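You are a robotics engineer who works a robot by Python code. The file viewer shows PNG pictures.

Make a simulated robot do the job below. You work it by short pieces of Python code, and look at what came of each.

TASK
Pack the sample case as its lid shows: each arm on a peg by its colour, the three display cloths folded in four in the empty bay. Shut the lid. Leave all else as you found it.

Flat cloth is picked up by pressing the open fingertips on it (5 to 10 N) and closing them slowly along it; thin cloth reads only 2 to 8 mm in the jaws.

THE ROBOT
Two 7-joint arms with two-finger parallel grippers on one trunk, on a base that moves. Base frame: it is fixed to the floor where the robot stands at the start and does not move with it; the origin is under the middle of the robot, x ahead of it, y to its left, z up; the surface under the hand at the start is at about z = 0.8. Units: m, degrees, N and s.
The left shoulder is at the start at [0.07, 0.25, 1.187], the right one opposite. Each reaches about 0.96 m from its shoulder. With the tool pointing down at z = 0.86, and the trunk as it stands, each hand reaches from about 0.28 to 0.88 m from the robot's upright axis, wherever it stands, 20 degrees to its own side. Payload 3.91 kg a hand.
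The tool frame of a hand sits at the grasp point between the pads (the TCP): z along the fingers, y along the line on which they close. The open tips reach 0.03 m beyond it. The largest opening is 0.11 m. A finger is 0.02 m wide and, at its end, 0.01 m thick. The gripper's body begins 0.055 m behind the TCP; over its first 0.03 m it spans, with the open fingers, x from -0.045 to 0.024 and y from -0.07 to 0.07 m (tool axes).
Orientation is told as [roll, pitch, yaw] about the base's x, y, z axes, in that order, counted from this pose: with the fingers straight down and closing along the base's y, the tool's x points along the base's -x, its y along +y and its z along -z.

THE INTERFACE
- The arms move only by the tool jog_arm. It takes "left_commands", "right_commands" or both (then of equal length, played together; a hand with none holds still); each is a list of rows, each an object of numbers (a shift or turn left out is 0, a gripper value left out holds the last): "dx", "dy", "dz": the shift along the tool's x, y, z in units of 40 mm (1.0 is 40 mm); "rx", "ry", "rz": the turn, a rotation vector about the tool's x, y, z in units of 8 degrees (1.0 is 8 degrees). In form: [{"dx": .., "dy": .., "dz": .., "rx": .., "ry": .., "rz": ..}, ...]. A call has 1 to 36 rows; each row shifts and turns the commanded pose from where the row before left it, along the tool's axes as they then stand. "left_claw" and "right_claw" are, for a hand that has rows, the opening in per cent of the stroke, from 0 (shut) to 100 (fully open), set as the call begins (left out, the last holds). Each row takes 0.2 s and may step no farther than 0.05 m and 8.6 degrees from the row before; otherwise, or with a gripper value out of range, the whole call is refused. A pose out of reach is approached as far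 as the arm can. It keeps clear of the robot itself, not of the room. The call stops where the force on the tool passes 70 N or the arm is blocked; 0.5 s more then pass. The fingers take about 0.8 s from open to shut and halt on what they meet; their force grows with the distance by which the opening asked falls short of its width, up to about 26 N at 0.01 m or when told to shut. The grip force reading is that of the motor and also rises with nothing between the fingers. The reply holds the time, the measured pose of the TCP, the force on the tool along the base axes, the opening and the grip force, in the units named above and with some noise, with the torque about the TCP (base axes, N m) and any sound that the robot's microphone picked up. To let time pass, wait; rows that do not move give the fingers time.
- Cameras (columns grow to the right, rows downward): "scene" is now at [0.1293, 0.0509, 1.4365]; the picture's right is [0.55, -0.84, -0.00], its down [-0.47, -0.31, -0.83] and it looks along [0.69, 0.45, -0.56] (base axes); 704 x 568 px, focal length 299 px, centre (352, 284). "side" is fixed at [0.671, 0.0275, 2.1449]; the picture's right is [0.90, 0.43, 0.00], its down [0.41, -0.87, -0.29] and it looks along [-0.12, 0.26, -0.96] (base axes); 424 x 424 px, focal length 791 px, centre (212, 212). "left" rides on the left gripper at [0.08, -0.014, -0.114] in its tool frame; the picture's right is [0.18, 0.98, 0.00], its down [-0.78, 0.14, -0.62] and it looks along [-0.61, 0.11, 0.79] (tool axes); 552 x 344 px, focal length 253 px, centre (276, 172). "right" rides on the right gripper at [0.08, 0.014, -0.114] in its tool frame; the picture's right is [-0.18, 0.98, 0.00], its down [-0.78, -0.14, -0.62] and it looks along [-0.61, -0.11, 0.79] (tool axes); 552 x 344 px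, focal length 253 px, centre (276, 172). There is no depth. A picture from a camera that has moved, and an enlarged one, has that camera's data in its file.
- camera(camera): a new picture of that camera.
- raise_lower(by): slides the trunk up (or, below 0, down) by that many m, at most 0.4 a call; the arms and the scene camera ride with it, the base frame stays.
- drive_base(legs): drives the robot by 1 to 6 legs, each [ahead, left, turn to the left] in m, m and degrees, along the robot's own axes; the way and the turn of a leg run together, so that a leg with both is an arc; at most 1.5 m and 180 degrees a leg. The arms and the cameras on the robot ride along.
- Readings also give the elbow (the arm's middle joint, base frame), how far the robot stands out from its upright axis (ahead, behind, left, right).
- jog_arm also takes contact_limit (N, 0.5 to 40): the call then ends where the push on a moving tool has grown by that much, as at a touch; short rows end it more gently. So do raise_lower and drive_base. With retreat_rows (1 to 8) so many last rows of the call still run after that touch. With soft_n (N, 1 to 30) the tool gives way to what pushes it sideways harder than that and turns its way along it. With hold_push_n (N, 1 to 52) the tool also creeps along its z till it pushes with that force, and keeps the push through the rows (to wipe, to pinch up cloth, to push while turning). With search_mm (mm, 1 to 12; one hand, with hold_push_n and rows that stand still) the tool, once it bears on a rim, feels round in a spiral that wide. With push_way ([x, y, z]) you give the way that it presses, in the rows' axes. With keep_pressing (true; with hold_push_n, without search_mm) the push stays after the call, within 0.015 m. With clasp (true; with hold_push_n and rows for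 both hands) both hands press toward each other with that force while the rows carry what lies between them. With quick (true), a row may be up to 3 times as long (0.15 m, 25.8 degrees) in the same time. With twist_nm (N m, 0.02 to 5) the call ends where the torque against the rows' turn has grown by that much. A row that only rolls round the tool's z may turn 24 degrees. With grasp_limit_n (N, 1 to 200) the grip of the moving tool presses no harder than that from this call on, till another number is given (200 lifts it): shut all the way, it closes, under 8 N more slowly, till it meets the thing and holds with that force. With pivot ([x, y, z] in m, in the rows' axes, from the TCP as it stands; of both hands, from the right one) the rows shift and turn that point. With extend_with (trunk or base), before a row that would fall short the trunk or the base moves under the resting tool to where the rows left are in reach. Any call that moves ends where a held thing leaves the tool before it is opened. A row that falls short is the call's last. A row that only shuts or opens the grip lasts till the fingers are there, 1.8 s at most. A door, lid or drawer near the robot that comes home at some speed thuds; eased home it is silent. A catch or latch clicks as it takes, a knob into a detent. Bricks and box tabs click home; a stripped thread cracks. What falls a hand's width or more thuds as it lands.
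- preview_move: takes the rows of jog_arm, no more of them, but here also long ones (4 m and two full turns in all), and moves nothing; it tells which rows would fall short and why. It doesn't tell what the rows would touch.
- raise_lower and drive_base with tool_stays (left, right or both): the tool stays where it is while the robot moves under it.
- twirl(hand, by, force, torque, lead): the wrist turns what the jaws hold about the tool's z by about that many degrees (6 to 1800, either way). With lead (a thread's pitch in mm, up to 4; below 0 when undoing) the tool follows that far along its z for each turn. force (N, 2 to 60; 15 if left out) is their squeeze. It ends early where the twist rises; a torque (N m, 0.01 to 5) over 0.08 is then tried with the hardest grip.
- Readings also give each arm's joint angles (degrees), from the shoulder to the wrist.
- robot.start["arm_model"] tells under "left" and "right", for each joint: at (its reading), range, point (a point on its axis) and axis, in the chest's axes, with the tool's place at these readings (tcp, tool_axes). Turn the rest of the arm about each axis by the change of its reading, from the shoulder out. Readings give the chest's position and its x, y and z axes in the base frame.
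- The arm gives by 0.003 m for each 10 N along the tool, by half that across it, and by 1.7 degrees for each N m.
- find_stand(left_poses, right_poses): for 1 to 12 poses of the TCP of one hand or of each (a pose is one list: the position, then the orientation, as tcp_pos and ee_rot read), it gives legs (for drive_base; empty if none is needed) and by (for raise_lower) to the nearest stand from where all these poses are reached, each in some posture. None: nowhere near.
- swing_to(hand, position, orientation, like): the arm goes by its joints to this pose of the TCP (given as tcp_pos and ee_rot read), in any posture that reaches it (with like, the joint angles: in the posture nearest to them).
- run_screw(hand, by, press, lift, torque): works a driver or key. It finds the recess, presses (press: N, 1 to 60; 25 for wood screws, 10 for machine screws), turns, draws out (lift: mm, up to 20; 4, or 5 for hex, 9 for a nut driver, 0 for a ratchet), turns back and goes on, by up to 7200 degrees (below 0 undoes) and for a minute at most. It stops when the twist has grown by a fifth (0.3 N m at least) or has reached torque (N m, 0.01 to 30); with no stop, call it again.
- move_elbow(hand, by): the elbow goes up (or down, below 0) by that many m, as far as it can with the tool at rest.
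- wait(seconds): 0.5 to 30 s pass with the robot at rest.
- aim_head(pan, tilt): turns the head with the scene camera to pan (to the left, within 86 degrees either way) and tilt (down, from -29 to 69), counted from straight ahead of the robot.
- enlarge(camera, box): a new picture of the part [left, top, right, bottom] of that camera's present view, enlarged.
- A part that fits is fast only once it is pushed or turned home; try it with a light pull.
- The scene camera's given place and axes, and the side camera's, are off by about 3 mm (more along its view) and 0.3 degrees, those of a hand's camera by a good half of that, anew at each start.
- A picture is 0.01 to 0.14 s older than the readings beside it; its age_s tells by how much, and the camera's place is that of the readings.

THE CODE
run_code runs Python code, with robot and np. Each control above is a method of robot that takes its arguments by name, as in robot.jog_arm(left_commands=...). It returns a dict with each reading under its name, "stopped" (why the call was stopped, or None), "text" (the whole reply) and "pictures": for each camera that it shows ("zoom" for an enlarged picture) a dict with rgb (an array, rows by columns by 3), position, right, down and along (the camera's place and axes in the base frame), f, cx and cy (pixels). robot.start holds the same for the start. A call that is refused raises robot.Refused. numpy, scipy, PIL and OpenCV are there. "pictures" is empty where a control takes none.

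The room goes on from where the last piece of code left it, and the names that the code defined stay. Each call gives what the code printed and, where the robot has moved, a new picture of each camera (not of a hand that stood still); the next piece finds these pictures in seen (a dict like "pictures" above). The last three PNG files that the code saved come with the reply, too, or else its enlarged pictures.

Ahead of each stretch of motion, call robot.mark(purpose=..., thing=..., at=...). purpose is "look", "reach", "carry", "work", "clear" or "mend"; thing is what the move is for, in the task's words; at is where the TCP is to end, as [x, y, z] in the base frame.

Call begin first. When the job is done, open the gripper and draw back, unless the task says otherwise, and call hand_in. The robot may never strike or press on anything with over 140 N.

Request:
begin()

```text
The code runs in /workdir/runs/start0.
t: 0.0
left_tcp_pos: [0.4664, 0.4854, 1.2169]
left_ee_rot: [0.1, 0.5, 0.2]
left_wrist_force: [0.0, 0.0, 0.0]
left_torque: [0.0, 0.0, 0.0]
left_grip_width: 0.1098
left_grip_force: 0.0
left_joint angles: [-6.9, 118.5, 19.0, 103.6, 120.0, -93.4, 21.2]
left_elbow: [0.113, 0.598, 1.379]
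right_tcp_pos: [0.5776, 0.0408, 1.1822]
right_ee_rot: [0.0, -0.3, -0.2]
right_wrist_force: [0.0, 0.0, 0.0]
right_torque: [0.0, 0.0, 0.0]
right_grip_width: 0.1098
right_grip_force: 0.0
right_joint angles: [109.9, 10.8, -89.0, 81.8, -71.7, 96.9, -107.5]
right_elbow: [0.4429, -0.3047, 1.322]
trunk travel left (down, up): [-0.622, 0.318]
robot x, y, heading: [0.001, 0.0009, -0.1]
stands out: [0.62, 0.29, 0.68, 0.37]
chest position: [0.0039, 0.002, 1.1864]
chest axes: [[1.0, 0.0, -0.0035], [0.0, 1.0, -0.0018], [0.0035, 0.0018, 1.0]]
head pan, tilt: [33.1, 33.8]
at 0 s; pictures: scene, right, left, side
```

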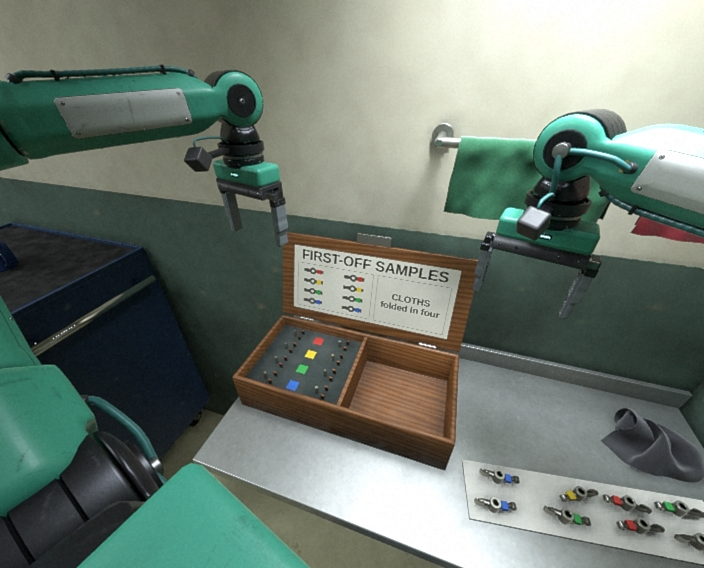

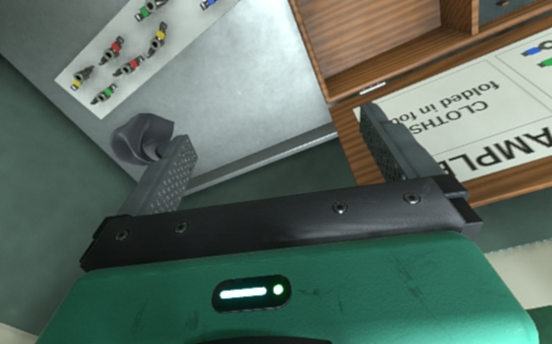

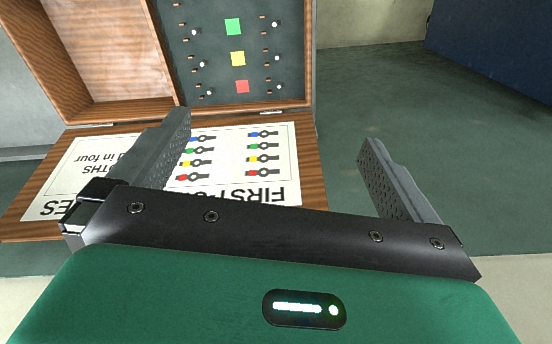

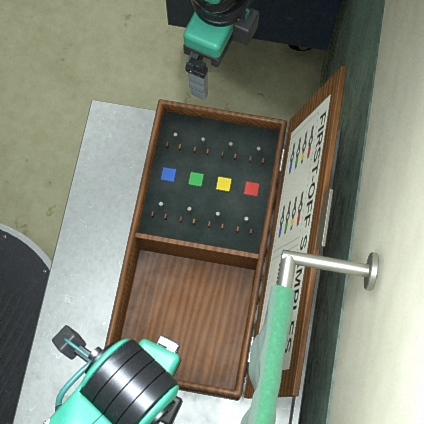

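```python
import numpy as np, json
from PIL import Image
print(robot.start.keys())
for k,v in robot.start['pictures'].items():
    print(k,{a:(b if a!='rgb' else b.shape) for a,b in v.items()})
print(json.dumps(robot.start['arm_model'],default=lambda o:np.array(o).tolist())[:4000])
r=robot.enlarge(camera='scene',box=[220,220,480,480])
r=robot.enlarge(camera='scene',box=[450,390,704,568])
r=robot.enlarge(camera='side',box=[120,80,350,280])
```

```text
dict_keys(['stopped', 'text', 't', 'left_tcp_pos', 'left_ee_rot', 'left_wrist_force', 'left_torque', 'left_grip_width', 'left_grip_force', 'left_joint angles', 'left_elbow', 'right_tcp_pos', 'right_ee_rot', 'right_wrist_force', 'right_torque', 'right_grip_width', 'right_grip_force', 'right_joint angles', 'right_elbow', 'trunk travel left (down, up)', 'robot x, y, heading', 'stands out', 'chest position', 'chest axes', 'head pan, tilt', 'pictures', 'arm_model'])
scene {'position': array([0.1293, 0.0509, 1.4365]), 'right': array([ 5.461e-01, -8.377e-01, -4.000e-04]), 'down': array([-0.4692, -0.3055, -0.8286]), 'along': array([ 0.694 ,  0.4527, -0.5599]), 'f': 299.3, 'cx': 352.0, 'cy': 284.0, 'age_s': 0.029, 'rgb': (568, 704, 3)}
right {'position': array([0.497 , 0.055 , 1.2958]), 'right': array([0.1811, 0.9834, 0.0012]), 'down': array([ 0.7714, -0.1428,  0.6202]), 'along': array([ 0.6101, -0.1115, -0.7845]), 'f': 252.8, 'cx': 276.0, 'cy': 172.0, 'age_s': 0.045, 'rgb': (344, 552, 3)}
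left {'position': array([0.3877, 0.4705, 1.3311]), 'right': array([-0.1819,  0.9834,  0.0023]), 'down': array([0.7801, 0.1429, 0.6091]), 'along': array([ 0.5987,  0.1126, -0.793 ]), 'f': 252.8, 'cx': 276.0, 'cy': 172.0, 'age_s': 0.048, 'rgb': (344, 552, 3)}
side {'position': array([0.671 , 0.0275, 2.1449]), 'right': array([0.9036, 0.4284, 0.    ]), 'down': array([ 0.4105, -0.8659, -0.2858]), 'along': array([-0.1224,  0.2583, -0.9583]), 'f': 791.2, 'cx': 212.0, 'cy': 212.0, 'age_s': 0.029, 'rgb': (424, 424, 3)}
{"left": {"at": [-6.94, 118.49, 19.04, 103.56, 120.0, -93.44, 21.17], "range": [[-66.0, 170.0], [-23.0, 147.0], [-147.0, 147.0], [2.0, 144.0], [-164.0, 164.0], [-115.0, 115.0], [-172.0, 172.0]], "point": [[0.0659, 0.1723, 0.0009], [0.0659, 0.2479, 0.001], [0.0726, 0.3533, 0.058], [0.1077, 0.596, 0.1946], [0.2237, 0.57, 0.2114], [0.4583, 0.4801, 0.2258], [0.4582, 0.4804, 0.1708]], "axis": [[0.0, -1.0, -0.0018], [0.9931, 0.0002, -0.1173], [-0.056, -0.878, -0.4753], [0.2265, 0.4525, -0.8625], [-0.9322, 0.3574, -0.0572], [-0.3578, -0.9338, -0.004], [0.0011, -0.0047, 1.0]], "slides": [false, false, false, false, false, false, false], "tcp": [0.4581, 0.481, 0.0358], "tool_axes": [[-1.0, -0.0036, 0.0011], [-0.0036, 1.0, 0.0047], [-0.0011, 0.0047, -1.0]]}, "right": {"at": [109.85, 10.78, -89.04, 81.82, -71.73, 96.95, -107.47], "range": [[-66.0, 170.0], [-23.0, 147.0], [-147.0, 147.0], [2.0, 144.0], [-164.0, 164.0], [-115.0, 115.0], [-172.0, 172.0]], "point": [[0.0659, -0.1765, 0.0003], [0.0659, -0.2521, 0.0001], [0.1766, -0.2746, 0.0405], [0.4384, -0.3075, 0.1363], [0.4917, -0.202, 0.158], [0.567, 0.0358, 0.1904], [0.5677, 0.036, 0.1354]], "axis": [[0.0, -1.0, -0.0018], [0.3429, 0.0016, -0.9394], [0.9228, -0.1876, 0.3365], [-0.3458, -0.0182, 0.9381], [0.2995, 0.9454, 0.1287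], [-0.9528, 0.3033, -0.0112], [0.013, 0.004, -0.9999]], "slides": [false, false, false, false, false, false, false], "tcp": [0.5695, 0.0366, 0.0004], "tool_axes": [[-0.9999, 0.0033, -0.013], [0.0033, 1.0, 0.004], [0.013, 0.004, -0.9999]]}}
at 0 s; pictures: 002_zoom.png, 003_zoom.png, 004_zoom.png
```

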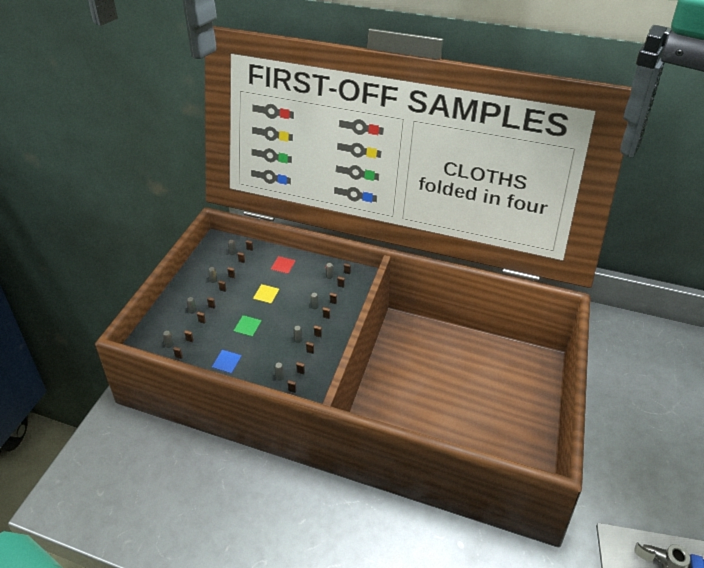

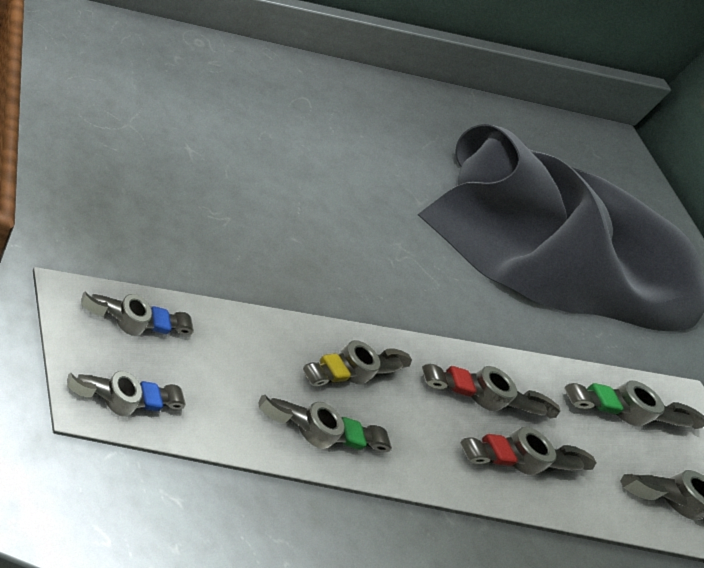

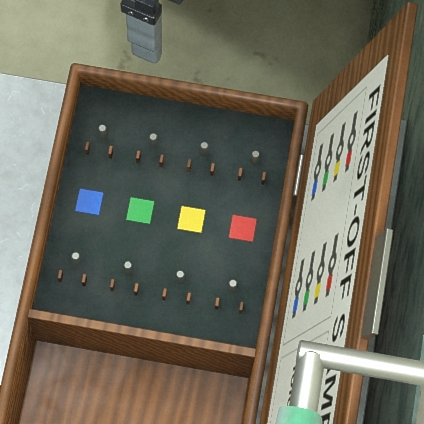

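```python
robot.mark(purpose='look',thing='the arms and the display cloths',at=[0.5776,0.0408,1.1822])
r=robot.aim_head(pan=-22,tilt=30)
print(r['text'])
```

```text
t: 1.6
left_tcp_pos: [0.4662, 0.4855, 1.2167]
left_ee_rot: [0.0, 0.5, 0.2]
left_wrist_force: [-0.1, 0.0, 0.1]
left_torque: [0.01, -0.01, 0.0]
left_grip_width: 0.1098
left_grip_force: 0.0
left_joint angles: [-6.9, 118.4, 19.0, 103.6, 120.0, -93.5, 21.1]
left_elbow: [0.112, 0.5989, 1.379]
right_tcp_pos: [0.5772, 0.041, 1.1823]
right_ee_rot: [0.0, -0.3, -0.2]
right_wrist_force: [0.3, -0.3, 0.0]
right_torque: [0.03, 0.04, 0.01]
right_grip_width: 0.1098
right_grip_force: 0.1
right_joint angles: [109.9, 10.7, -89.0, 81.8, -71.7, 97.0, -107.4]
right_elbow: [0.4429, -0.3047, 1.322]
trunk travel left (down, up): [-0.622, 0.318]
robot x, y, heading: [0.001, 0.0009, -0.1]
stands out: [0.62, 0.29, 0.68, 0.37]
chest position: [0.0039, 0.002, 1.1864]
chest axes: [[1.0, 0.0, -0.0035], [0.0, 1.0, -0.0017], [0.0035, 0.0017, 1.0]]
head pan, tilt: [-21.9, 30.0]
at 2 s; pictures: scene, side
```

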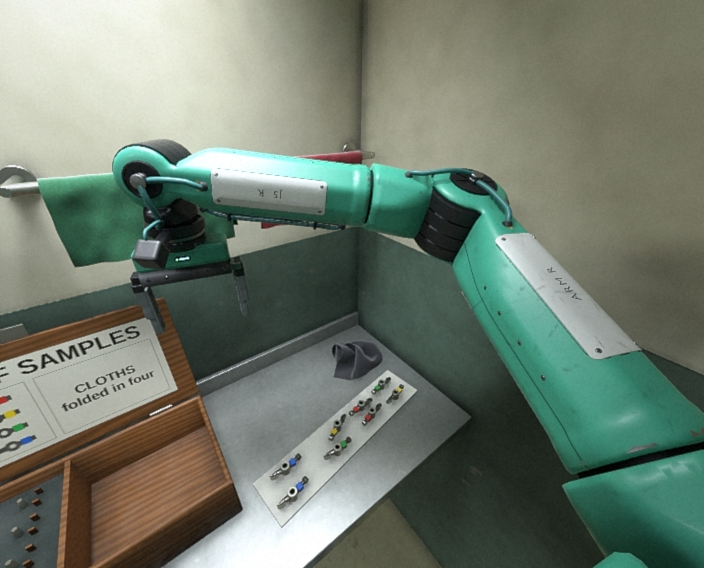

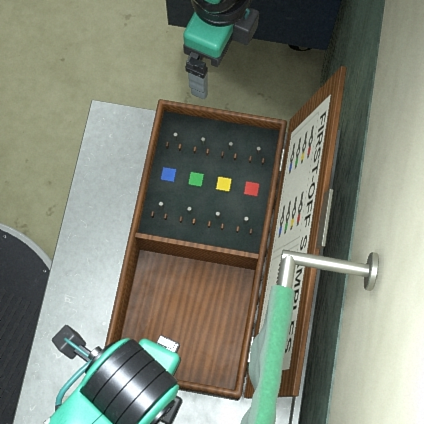

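```python
from scipy.spatial.transform import Rotation as Rot
import cv2
def ray(p,u,v):
    d=p['along']+(u-p['cx'])/p['f']*p['right']+(v-p['cy'])/p['f']*p['down']
    return np.array(p['position']),d/np.linalg.norm(d)
def onz(p,u,v,z):
    o,d=ray(p,u,v); return o+d*(z-o[2])/d[2]
def onplane(p,u,v,p0,n):
    o,d=ray(p,u,v); return o+d*np.dot(np.array(p0)-o,n)/np.dot(d,n)
def proj(p,X):
    X=np.atleast_2d(X)-p['position']
    z=X@p['along']
    return np.stack([p['cx']+p['f']*(X@p['right'])/z,p['cy']+p['f']*(X@p['down'])/z],1)
def tri(*obs):
    A=np.zeros((3,3));b=np.zeros(3);rs=[]
    for p,u,v in obs:
        o,d=ray(p,u,v);M=np.eye(3)-np.outer(d,d);A+=M;b+=M@o;rs.append((o,M))
    X=np.linalg.solve(A,b)
    return X,[float(np.linalg.norm(M@(X-o))) for o,M in rs]
np.set_printoptions(precision=4,suppress=True,linewidth=160)
P0=robot.start['pictures']
S1=seen['scene']
print({a:b for a,b in S1.items() if a!='rgb'})
z1=robot.enlarge(camera='scene',box=[0,110,400,330])['pictures']['zoom']
z2=robot.enlarge(camera='scene',box=[230,310,480,540])['pictures']['zoom']
print({a:(b if a!='rgb' else b.shape) for a,b in z1.items()})
print({a:(b if a!='rgb' else b.shape) for a,b in z2.items()})
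```

```text
{'position': array([ 0.1389, -0.0313,  1.4426]), 'right': array([-0.3732, -0.9277,  0.0029]), 'down': array([-0.4669,  0.1851, -0.8647]), 'along': array([ 0.8017, -0.3241, -0.5022]), 'f': 299.3, 'cx': 352.0, 'cy': 284.0, 'age_s': 0.038}
{'position': array([ 0.1389, -0.0313,  1.4426]), 'right': array([-0.3732, -0.9277,  0.0029]), 'down': array([-0.4669,  0.1851, -0.8647]), 'along': array([ 0.8017, -0.3241, -0.5022]), 'f': 526.9, 'cx': 619.5, 'cy': 396.6, 'age_s': 0.038, 'rgb': (568, 704, 3)}
{'position': array([ 0.1389, -0.0313,  1.4426]), 'right': array([-0.3732, -0.9277,  0.0029]), 'down': array([-0.4669,  0.1851, -0.8647]), 'along': array([ 0.8017, -0.3241, -0.5022]), 'f': 739.3, 'cx': 344.6, 'cy': -64.2, 'age_s': 0.038, 'rgb': (568, 704, 3)}
at 2 s; pictures: 007_zoom.png, 008_zoom.png
```

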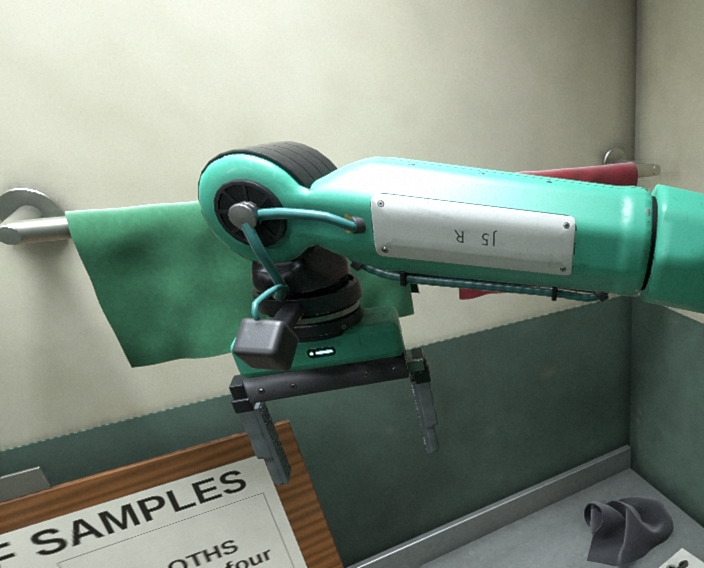

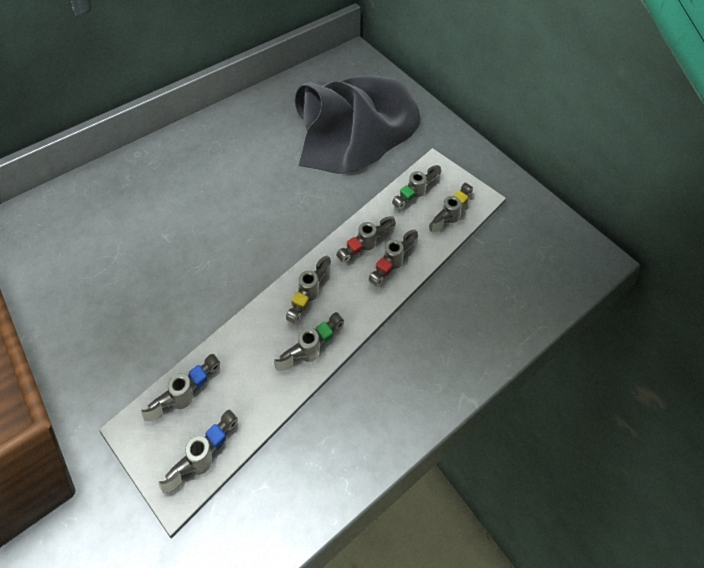

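```python
S0=P0['scene'];SD=P0['side'];L0=P0['left'];R0=P0['right']
print('table corner',tri((S0,193,460),(SD,93,100)))
print('case front-left top',tri((S0,234,377),(SD,159,100)))
print('case back-left top',tri((S0,283,316),(SD,287,120)))
print('lid top-left',tri((S0,285,232),(SD,346,67)))
print('blue sq',tri((S0,293,384.5),(SD,168.5,174.5),))
print('green sq',tri((S0,302,369),(SD,196,179.5),(L0,232.5,26)))
print('yellow sq',tri((S0,310.5,354.5),(SD,224,184),(L0,238,58)))
print('red sq',tri((S0,318.5,341.5),(SD,251.5,189),(L0,242,86)))
print('rail flange',tri((S0,442,136),(SD,372,270)))
print('rail end',tri((S0,438,142),(SD,288,256)))
for n,(u,v) in dict(tc=(471,418),bk=(358,325),sh1=(253,484),sh2=(282,527),sh3=(417,391),sh4=(387,371),grey=(357,360)).items():
    print(n,onz(S1,u,v,0.8))
Image.fromarray(S0['rgb']).resize((1408,1136),Image.LANCZOS).save('s0.png')
Image.fromarray(S1['rgb']).resize((1408,1136),Image.LANCZOS).save('s1.png')
```

```text
table corner (array([0.207 , 0.4913, 0.7963]), [0.0012829314823756832, 0.0012829314823756227])
case front-left top (array([0.346 , 0.5023, 0.9029]), [0.0019295920361019063, 0.0019295920361019113])
case back-left top (array([0.5586, 0.5631, 0.8985]), [0.002923163064350929, 0.002923163064351037])
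lid top-left (array([0.6221, 0.5772, 1.1231]), [0.0025656987413177654, 0.0025656987413180013])
blue sq (array([0.4148, 0.3959, 0.8779]), [0.0014882957085709304, 0.0014882957085709575])
green sq (array([0.4606, 0.4121, 0.8709]), [0.0029308641139155697, 0.0018222871555673493, 0.0025669865286503486])
yellow sq (array([0.507 , 0.425 , 0.8706]), [0.0032624445459940956, 0.0016829045934447211, 0.0026879928274693046])
red sq (array([0.5532, 0.4365, 0.8711]), [0.0035062931271659364, 0.0018060680288198845, 0.002748963825795468])
rail flange (array([0.7449, 0.2525, 1.3522]), [0.0028451204343124246, 0.0028451204343123747])
rail end (array([0.6611, 0.2296, 1.3542]), [0.001852059229381114, 0.0018520592293810399])
tc [ 0.4603 -0.4727  0.8   ]
bk [ 0.8951 -0.3599  0.8   ]
sh1 [0.5034 0.032  0.8   ]
sh2 [ 0.4108 -0.0083  0.8   ]
sh3 [ 0.5778 -0.3954  0.8   ]
sh4 [ 0.6698 -0.3545  0.8   ]
grey [ 0.7416 -0.2918  0.8   ]
at 2 s; pictures: s0.png, s1.png
```

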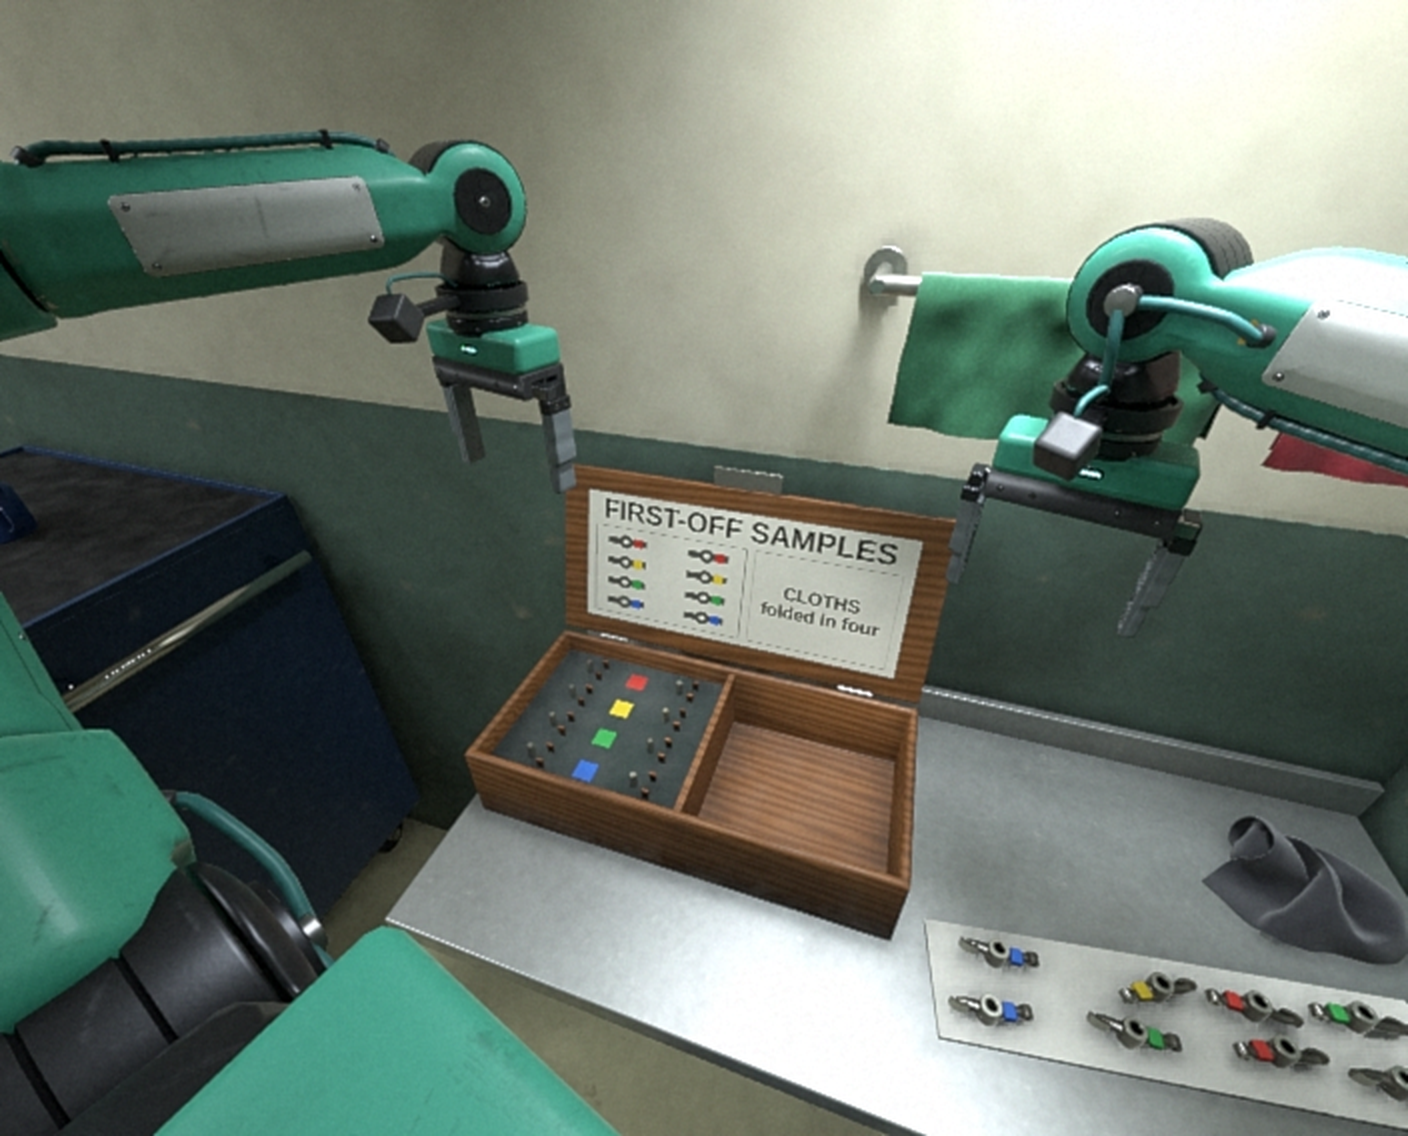

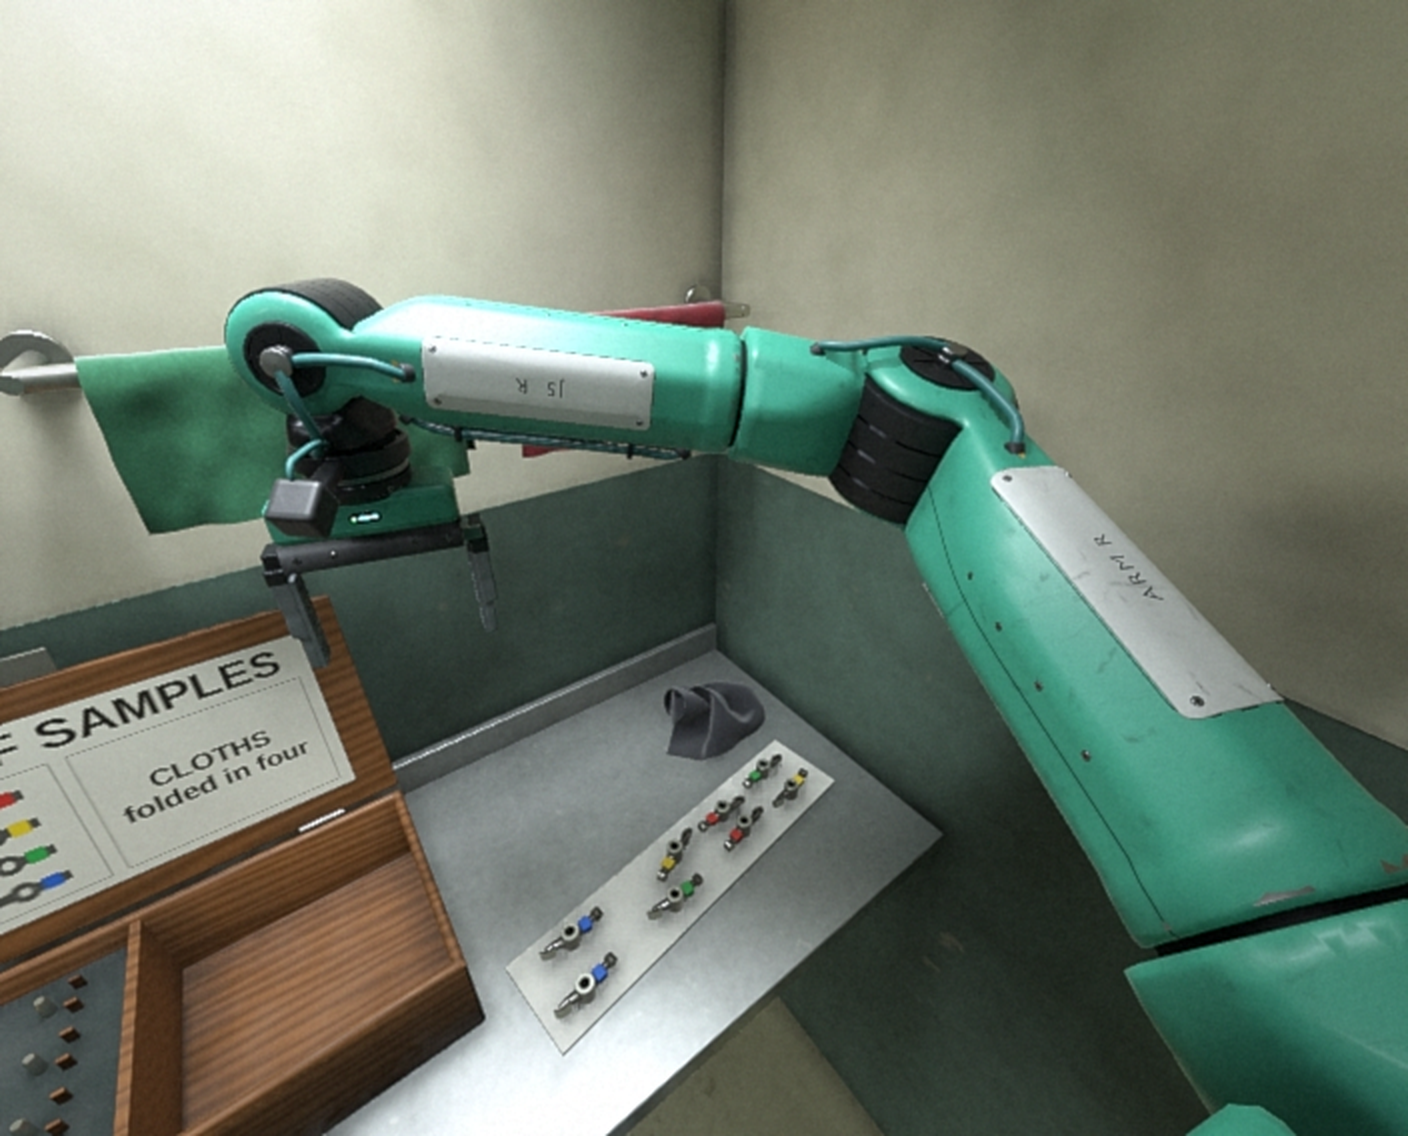

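```python
TH=np.radians(14.7)
U=np.array([np.cos(TH),np.sin(TH),0]);V=np.array([-np.sin(TH),np.cos(TH),0]);Z=np.array([0,0,1.])
def B(X):
    X=np.array(X);return np.stack([X@U,X@V,X@Z],-1)
def W(u,v=None,z=None):
    if v is None: 
        a=np.array(u);return a[...,0:1]*U+a[...,1:2]*V+a[...,2:3]*Z
    return u*U+v*V+z*Z
def zoom(cam,box):
    return robot.enlarge(camera=cam,box=[int(round(b)) for b in box])['pictures']['zoom']
za=zoom('scene',[250,420,368,515])
zb=zoom('scene',[310,360,428,455])
zc=zoom('scene',[300,310,418,405])
```

```text
at 2 s; pictures: 009_zoom.png, 010_zoom.png, 011_zoom.png
```

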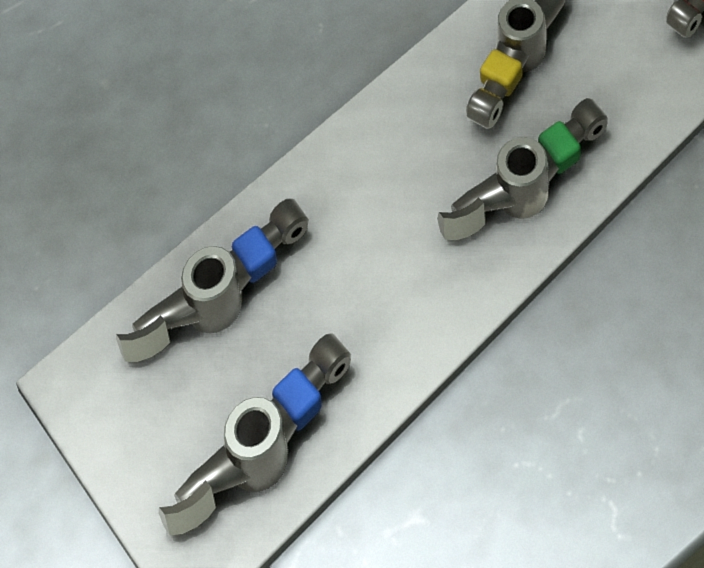

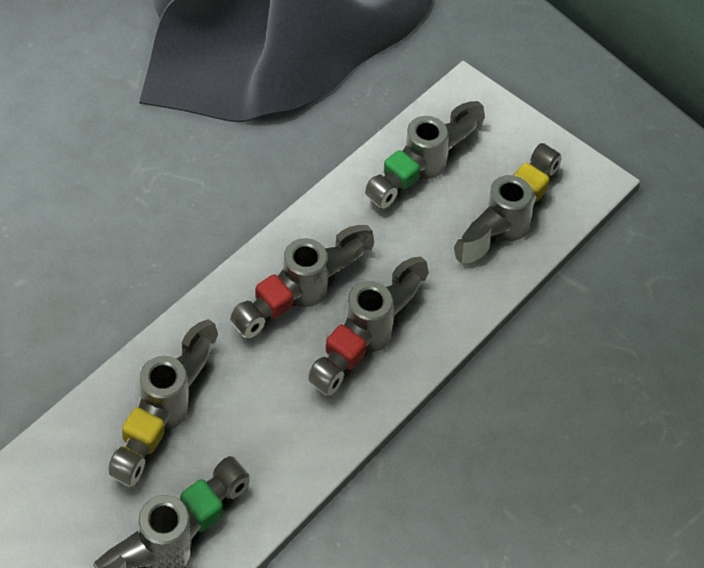

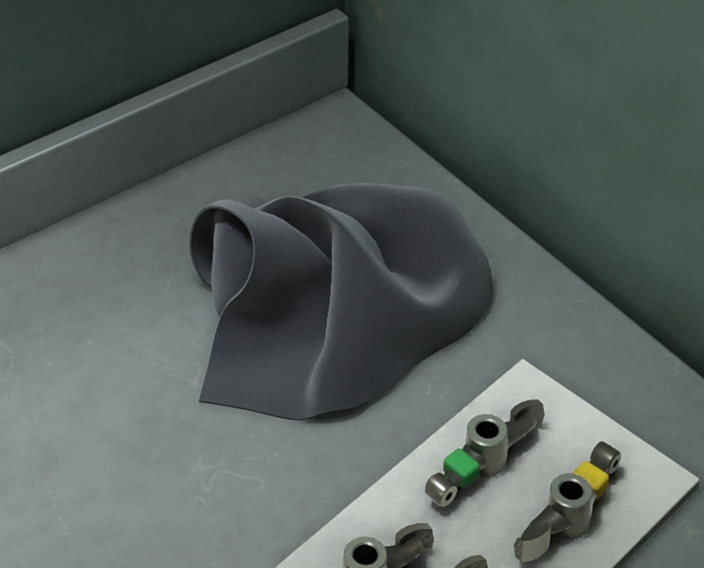

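```python
robot.mark(purpose='look',thing='the pegs of the sample case',at=[0.5776,0.0408,1.1822])
r=robot.aim_head(pan=62,tilt=36)
S2=robot.camera(camera='scene')['pictures']['scene']
c=proj(S2,[0.49,0.42,0.875])[0];print(c)
zd=zoom('scene',[c[0]-65,c[1]-52,c[0]+65,c[1]+52])
ze=zoom('side',[135,110,285,260])
```

```text
[430.229  351.9283]
at 4 s; pictures: scene, side, 014_zoom.png, 015_zoom.png
```

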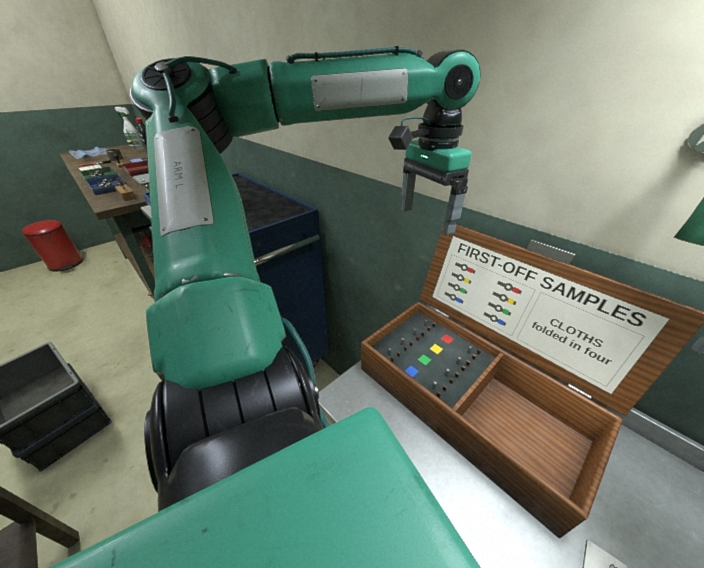

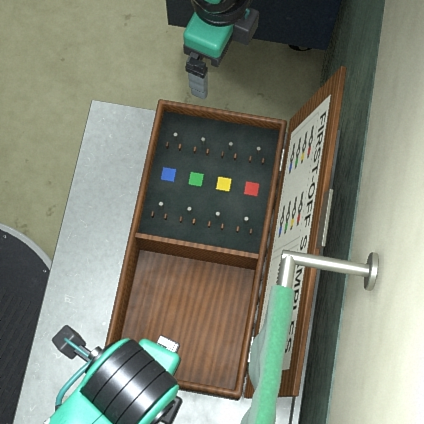

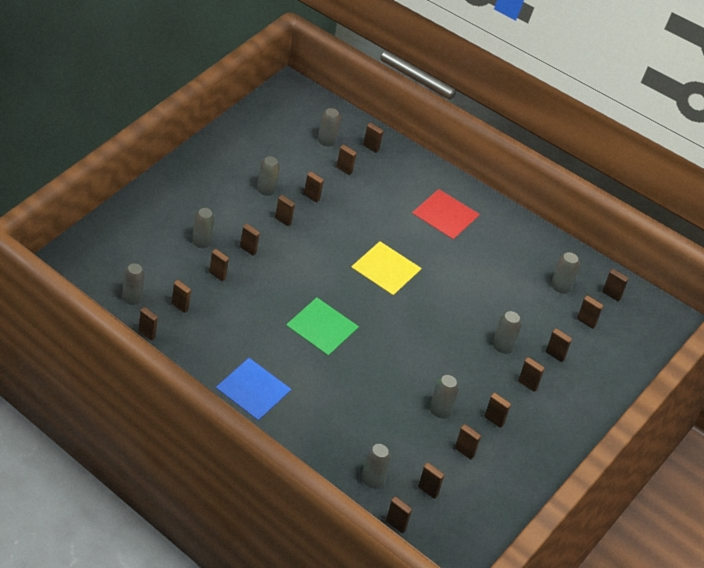

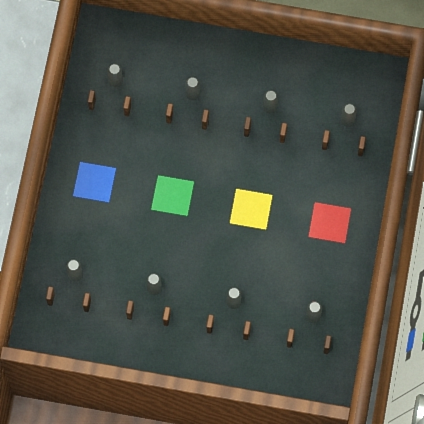

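```python
pegs_s={'bL':((135,269),(114,69)),'gL':((205.5,213),(193,82)),'yL':((270.5,161),(271,95.5)),'rL':((331.5,113),(350,109)),
 'bR':((380,450),(73.5,265)),'gR':((449,381),(154,279)),'yR':((512,317),(234,293)),'rR':((571,258),(315,307))}
PEG={}
for k,(a,b) in pegs_s.items():
    X,e=tri((zd,*a),(ze,*b));PEG[k]=X;print(k,X,B(X),np.round(e,4))
sq={'b':((254,388),(95,182)),'g':((323,326),(173,195.5)),'y':((386.5,268),(251,209)),'r':((446.5,214),(330,222.5))}
for k,(a,b) in sq.items():
    X,e=tri((zd,*a),(ze,*b));print(k,X,B(X),np.round(e,4))
for k,(a,b) in {'st1':((400,502),(50,291)),'st2':((432,468),(87,297)),'st8':((617,273),(328,340))}.items():
    X,e=tri((zd,*a),(ze,*b));print(k,X,B(X),np.round(e,4))
zf=zoom('scene',[50,100,170,220])
zg=zoom('scene',[400,210,704,455])
zh=zoom('side',[230,50,400,220])
```

```text
bL [0.3971 0.46   0.896 ] [0.5009 0.3442 0.896 ] [0.0016 0.0016]
gL [0.4436 0.4727 0.8958] [0.549  0.3447 0.8958] [0.0017 0.0017]
yL [0.4894 0.4849 0.8961] [0.5965 0.3448 0.8961] [0.0016 0.0016]
rL [0.5357 0.4973 0.8958] [0.6443 0.3451 0.8958] [0.0017 0.0017]
bR [0.4297 0.3392 0.8957] [0.5017 0.2191 0.8957] [0.0017 0.0017]
gR [0.476  0.3516 0.8956] [0.5496 0.2193 0.8956] [0.0019 0.0019]
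yR [0.5218 0.3637 0.896 ] [0.5971 0.2194 0.896 ] [0.0019 0.0019]
rR [0.568  0.376  0.8961] [0.6449 0.2196 0.8961] [0.0021 0.0021]
b [0.4148 0.3959 0.8777] [0.5017 0.2777 0.8777] [0.0017 0.0017]
g [0.4608 0.4081 0.8778] [0.5493 0.2778 0.8778] [0.0019 0.0019]
y [0.5067 0.4203 0.8781] [0.5967 0.278  0.8781] [0.0019 0.0019]
r [0.5529 0.4325 0.8784] [0.6445 0.2781 0.8784] [0.002 0.002]
st1 [0.4236 0.32   0.8915] [0.4909 0.202  0.8915] [0.0019 0.0019]
st2 [0.4447 0.3259 0.8912] [0.5129 0.2024 0.8912] [0.002 0.002]
st8 [0.5828 0.3624 0.892 ] [0.6556 0.2027 0.892 ] [0.0019 0.0019]
at 4 s; pictures: 017_zoom.png, 018_zoom.png, 019_zoom.png
```

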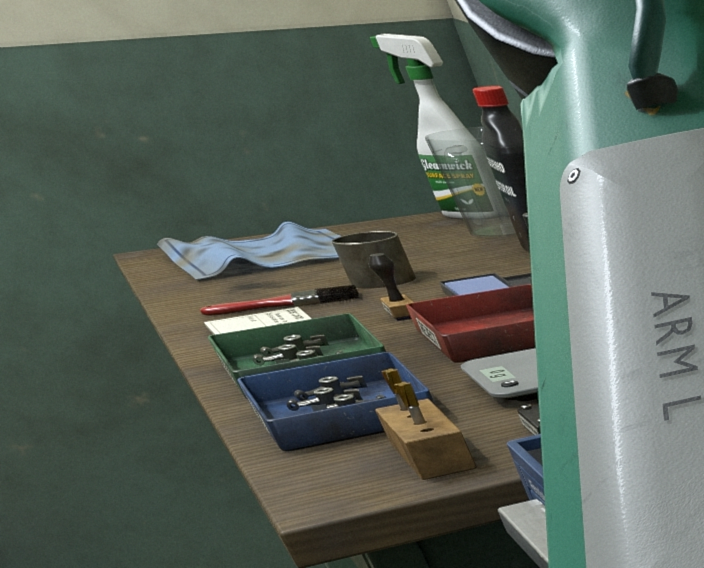

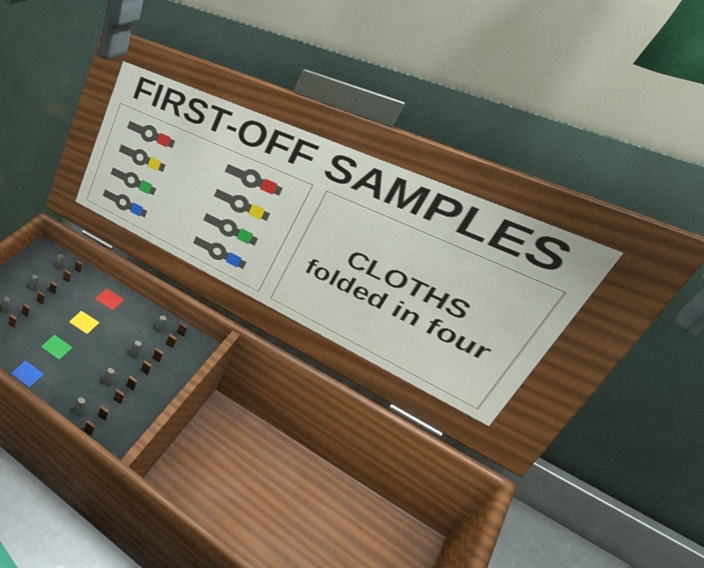

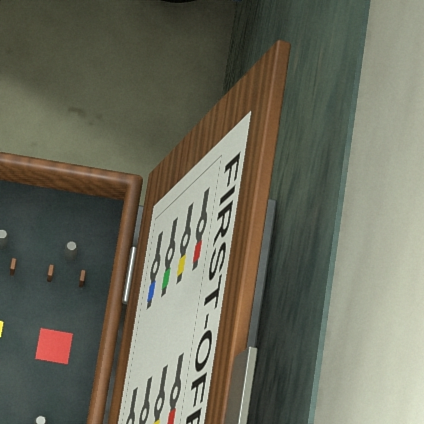

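```python
def T(name,*obs):
    X,e=tri(*obs);print(name,X,B(X),np.round(e,4));return X
T('card TL',(zg,124,62),(zh,251,111))
T('card BL',(zg,76,201),(zh,154,207))
T('lid BL',(zg,46,205),(zh,149,176))
T('rim BL',(zg,43,213),(zh,141,176))
zi=zoom('side',[215,170,395,410])
zj=zoom('side',[90,220,290,420])
zk=zoom('scene',[430,330,650,545])
ZS=0.8
ROCK={}
rk={'b1':(za,(208,272),(254,245),(293,222),(140,335)),'b2':(za,(253,428),(297,390),(333,355),(185,503)),
'g1':(za,(521,160),(560,138),(592,117),(461,216)),'y1':(zb,(163,376),(143,423),(126,462),(202,332)),
'r1':(zb,(306,256),(273,291),(246,316),(355,236)),'r2':(zb,(370,299),(345,342),(325,372),(410,267)),
'g2':(zb,(428,130),(401,164),(380,188),(467,111)),'y2':(zb,(511,191),(532,175),(547,156),(474,241))}
for k,(p,a,b,c,d) in rk.items():
    A=B(onz(p,*a,0.825));Bb=B(onz(p,*b,0.821));C=B(onz(p,*c,0.815));D=B(onz(p,*d,0.818))
    print(k,A,Bb-A,C-A,D-A,np.degrees(np.arctan2(*(C-A)[[1,0]])))
```

```text
card TL [0.6173 0.5405 1.0994] [0.7342 0.3661 1.0994] [0.002 0.002]
card BL [0.5777 0.5302 0.9361] [0.6933 0.3663 0.9361] [0.0016 0.0016]
lid BL [0.5633 0.5602 0.9133] [0.687  0.3989 0.9133] [0.0003 0.0003]
rim BL [0.5583 0.56   0.9044] [0.6822 0.4    0.9044] [0.0021 0.0021]
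b1 [ 0.4761 -0.1597  0.825 ] [ 0.0012 -0.0173 -0.004 ] [ 0.0036 -0.033  -0.01  ] [-0.0013  0.0259 -0.007 ] -83.74034193901451
b2 [ 0.424 -0.15   0.825] [ 0.0035 -0.017  -0.004 ] [ 0.0089 -0.0325 -0.01  ] [-0.0031  0.0254 -0.007 ] -74.71598544621013
g1 [ 0.4456 -0.2661  0.825 ] [ 0.0004 -0.0172 -0.004 ] [ 0.0031 -0.0335 -0.01  ] [-0.0006  0.0259 -0.007 ] -84.7310762905543
y1 [ 0.4918 -0.2975  0.825 ] [-0.0093  0.0155 -0.004 ] [-0.0152  0.0272 -0.01  ] [ 0.0109 -0.0259 -0.007 ] 119.19719654273257
r1 [ 0.502  -0.3751  0.825 ] [-0.0028  0.019  -0.004 ] [-0.002  0.032 -0.01 ] [-0.0001 -0.0261 -0.007 ] 93.60843503258373
r2 [ 0.4709 -0.3831  0.825 ] [-0.0069  0.0184 -0.004 ] [-0.0092  0.0301 -0.01  ] [ 0.0058 -0.0266 -0.007 ] 107.0534669551247
g2 [ 0.5218 -0.459   0.825 ] [-0.0046  0.0194 -0.004 ] [-0.0053  0.0316 -0.01  ] [ 0.0022 -0.0259 -0.007 ] 99.50589552101167
y2 [ 0.4759 -0.4654  0.825 ] [ 0.003  -0.0158 -0.004 ] [ 0.01   -0.0325 -0.01  ] [-0.0055  0.0258 -0.007 ] -72.86460328917886
at 4 s; pictures: 020_zoom.png, 021_zoom.png, 022_zoom.png
```

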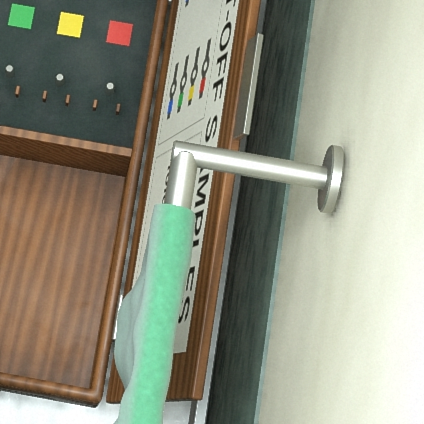

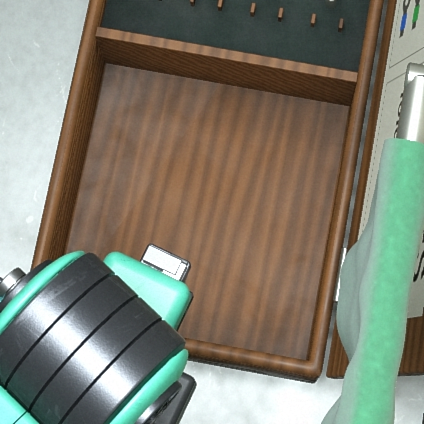

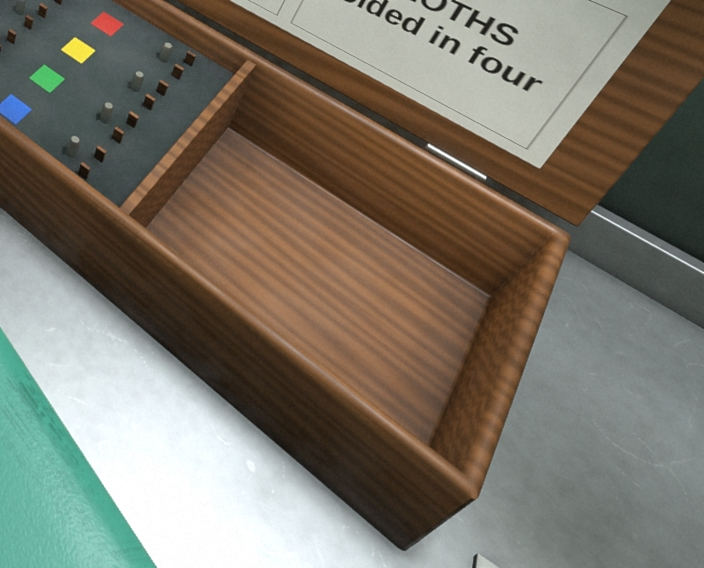

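```python
T('bay floor BL',(zk,229,126),(zj,351,105))
T('bay floor BR',(zk,489,297),(zj,307,360))
T('div back right top',(zk,255,64),(zj,357,82))
T('div front right top',(zk,129,214),(zj,97,37))
T('rim BR outer',(zk,570,236),(zj,323,378))
print('rim FR',B(onz(zk,476,498,0.904)),'foot FR',B(onz(zk,405,550,0.8)))
T('lid BR',(zk,580,225),(zj,326,376))
T('tab TL',(zg,304,69),(zi,257,33))
T('tab TR',(zg,404,102),(zi,243,134))
T('lid TR',(S1,165,298),(zi,191,400))
T('cloth green top-left',(S0,461,137),(zi,174,205))
for n,(u,v) in dict(gTL=(39,178),gBL=(75,266),gBR=(233,237),rBL=(261,228),rTR=(362,151),railR=(374,154)).items():
    print(n,B(onplane(S1,u,v,W(0.69,0,0),U)))
```

```text
bay floor BL [0.6135 0.3218 0.8169] [0.6751 0.1556 0.8169] [0.0026 0.0026]
bay floor BR [0.6656 0.1214 0.8149] [ 0.6747 -0.0515  0.8149] [0.005 0.005]
div back right top [0.6138 0.3221 0.9011] [0.6754 0.1558 0.9011] [0.0017 0.0017]
div front right top [0.4189 0.2693 0.9004] [0.4736 0.1542 0.9004] [0.0015 0.0015]
rim BR outer [0.6819 0.1112 0.8994] [ 0.6878 -0.0654  0.8994] [0.0023 0.0023]
rim FR [ 0.4626 -0.0675  0.904 ] foot FR [ 0.4682 -0.069   0.8   ]
lid BR [0.6831 0.1121 0.9121] [ 0.6892 -0.065   0.9121] [0.0028 0.0028]
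tab TL [0.6713 0.39   1.1475] [0.7483 0.2069 1.1475] [0.0022 0.0022]
tab TR [0.6922 0.3143 1.147 ] [0.7493 0.1284 1.147 ] [0.0016 0.0016]
lid TR [0.7359 0.1258 1.1217] [ 0.7438 -0.065   1.1217] [0.0014 0.0014]
cloth green top-left [0.6687 0.1961 1.3634] [0.6966 0.02   1.3634] [0.0023 0.0023]
gTL [0.69   0.0183 1.3658]
gBL [0.69   0.0268 1.2415]
gBR [ 0.69   -0.2042  1.2342]
rBL [ 0.69   -0.2604  1.2402]
rTR [ 0.69   -0.5121  1.3647]
railR [ 0.69   -0.5472  1.3563]
at 4 s; pictures: none, as the robot has not moved
```

```python
AM=robot.start['arm_model']
R_DOWN=np.array([[-1,0,0],[0,1,0],[0,0,-1.]])
def Rrpy(rpy): return Rot.from_euler('xyz',rpy,degrees=True).as_matrix()@R_DOWN
def rpy_of(R): return Rot.from_matrix(R@R_DOWN.T).as_euler('xyz',degrees=True)
def fk(hand,q):
    m=AM[hand];R=np.eye(3);t=np.zeros(3);pts=[];axs=[]
    for i in range(7):
        a=np.array(m['axis'][i]);a=a/np.linalg.norm(a);p=np.array(m['point'][i])
        pts.append(R@p+t);axs.append(R@a)
        Ri=Rot.from_rotvec(a*np.radians(q[i]-m['at'][i])).as_matrix()
        t=R@(p-Ri@p)+t;R=R@Ri
    return R@np.array(m['tcp'])+t,R@np.array(m['tool_axes']).T,np.array(pts),np.array(axs)
ST=dict(robot.start)
def upd(r):
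    for k,v in r.items():
        if k not in('pictures',): ST[k]=v
    return r
upd(r)
def pose(h): return np.array(ST[h+'_tcp_pos']),Rrpy(ST[h+'_ee_rot'])
# gripper size from the hand camera
for h,P,pts in (('right',R0,[(80,262),(103,218),(466,181),(482,222),(440,172),(190,140),(362,103)]),('left',L0,[(62,235),(80,195),(462,226),(481,277)])):
    p,R=np.array(robot.start[h+'_tcp_pos']),Rrpy(robot.start[h+'_ee_rot'])
    print(h,'cam in tool',R.T@(P['position']-p))
    for u,v in pts:
        print((u,v),R.T@(onplane(P,u,v,p+R@np.array([0,0,-0.055]),R[:,2])-p), R.T@(onplane(P,u,v,p+R@np.array([0.015,0,0]),R[:,0])-p))
def rows_between(p0,R0_,p1,R1,n=None,step=0.045,ang=8.0):
    d=np.linalg.norm(p1-p0);rv=Rot.from_matrix(R0_.T@R1).as_rotvec()
    if n is None: n=max(1,int(np.ceil(max(d/step,np.degrees(np.linalg.norm(rv))/ang))))
    return [(p0+(p1-p0)*k/n,R0_@Rot.from_rotvec(rv*k/n).as_matrix()) for k in range(1,n+1)]
def to_rows(p,R,poses):
    rows=[]
    for q,Q in poses:
        d=R.T@(q-p)/0.04;rv=np.degrees(Rot.from_matrix(R.T@Q).as_rotvec())/8
        rows.append(dict(dx=float(d[0]),dy=float(d[1]),dz=float(d[2]),rx=float(rv[0]),ry=float(rv[1]),rz=float(rv[2])))
        p,R=q,Q
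    return rows
p,R=pose('right')
pv=robot.preview_move(right_commands=to_rows(p,R,rows_between(p,R,W(0.476,-0.465,0.9),Rrpy([0,0,-60]))))
print(pv)
```

```text
right cam in tool [ 0.0801  0.0139 -0.114 ]
(80, 262) [ 0.0028 -0.0818 -0.055 ] [ 0.015  -0.0667 -0.0643]
(103, 218) [ 0.0254 -0.0567 -0.055 ] [ 0.015  -0.0701 -0.0438]
(466, 181) [ 0.0209  0.0621 -0.055 ] [ 0.015   0.0669 -0.0491]
(482, 222) [-0.0001  0.0729 -0.055 ] [ 0.015   0.0617 -0.0661]
(440, 172) [ 0.026   0.0536 -0.055 ] [ 0.015   0.0616 -0.043 ]
(190, 140) [ 0.0495 -0.0151 -0.055 ] [ 0.015  -0.048   0.0117]
(362, 103) [ 0.0519  0.0302 -0.055 ] [0.015  0.0516 0.0226]
left cam in tool [ 0.0797 -0.0144 -0.1135]
(62, 235) [-0.008 -0.078 -0.055] [ 0.015  -0.0613 -0.0704]
(80, 195) [ 0.0145 -0.0657 -0.055 ] [ 0.015  -0.0654 -0.0554]
(462, 226) [ 0.0227  0.0625 -0.055 ] [ 0.015   0.0729 -0.0471]
(481, 277) [-0.0063  0.0916 -0.055 ] [ 0.015   0.0654 -0.0695]
{'stopped': None, 'text': 'every row is in reach', 'every row is in reach': '', 'pictures': {}}
at 4 s; pictures: scene, side
```

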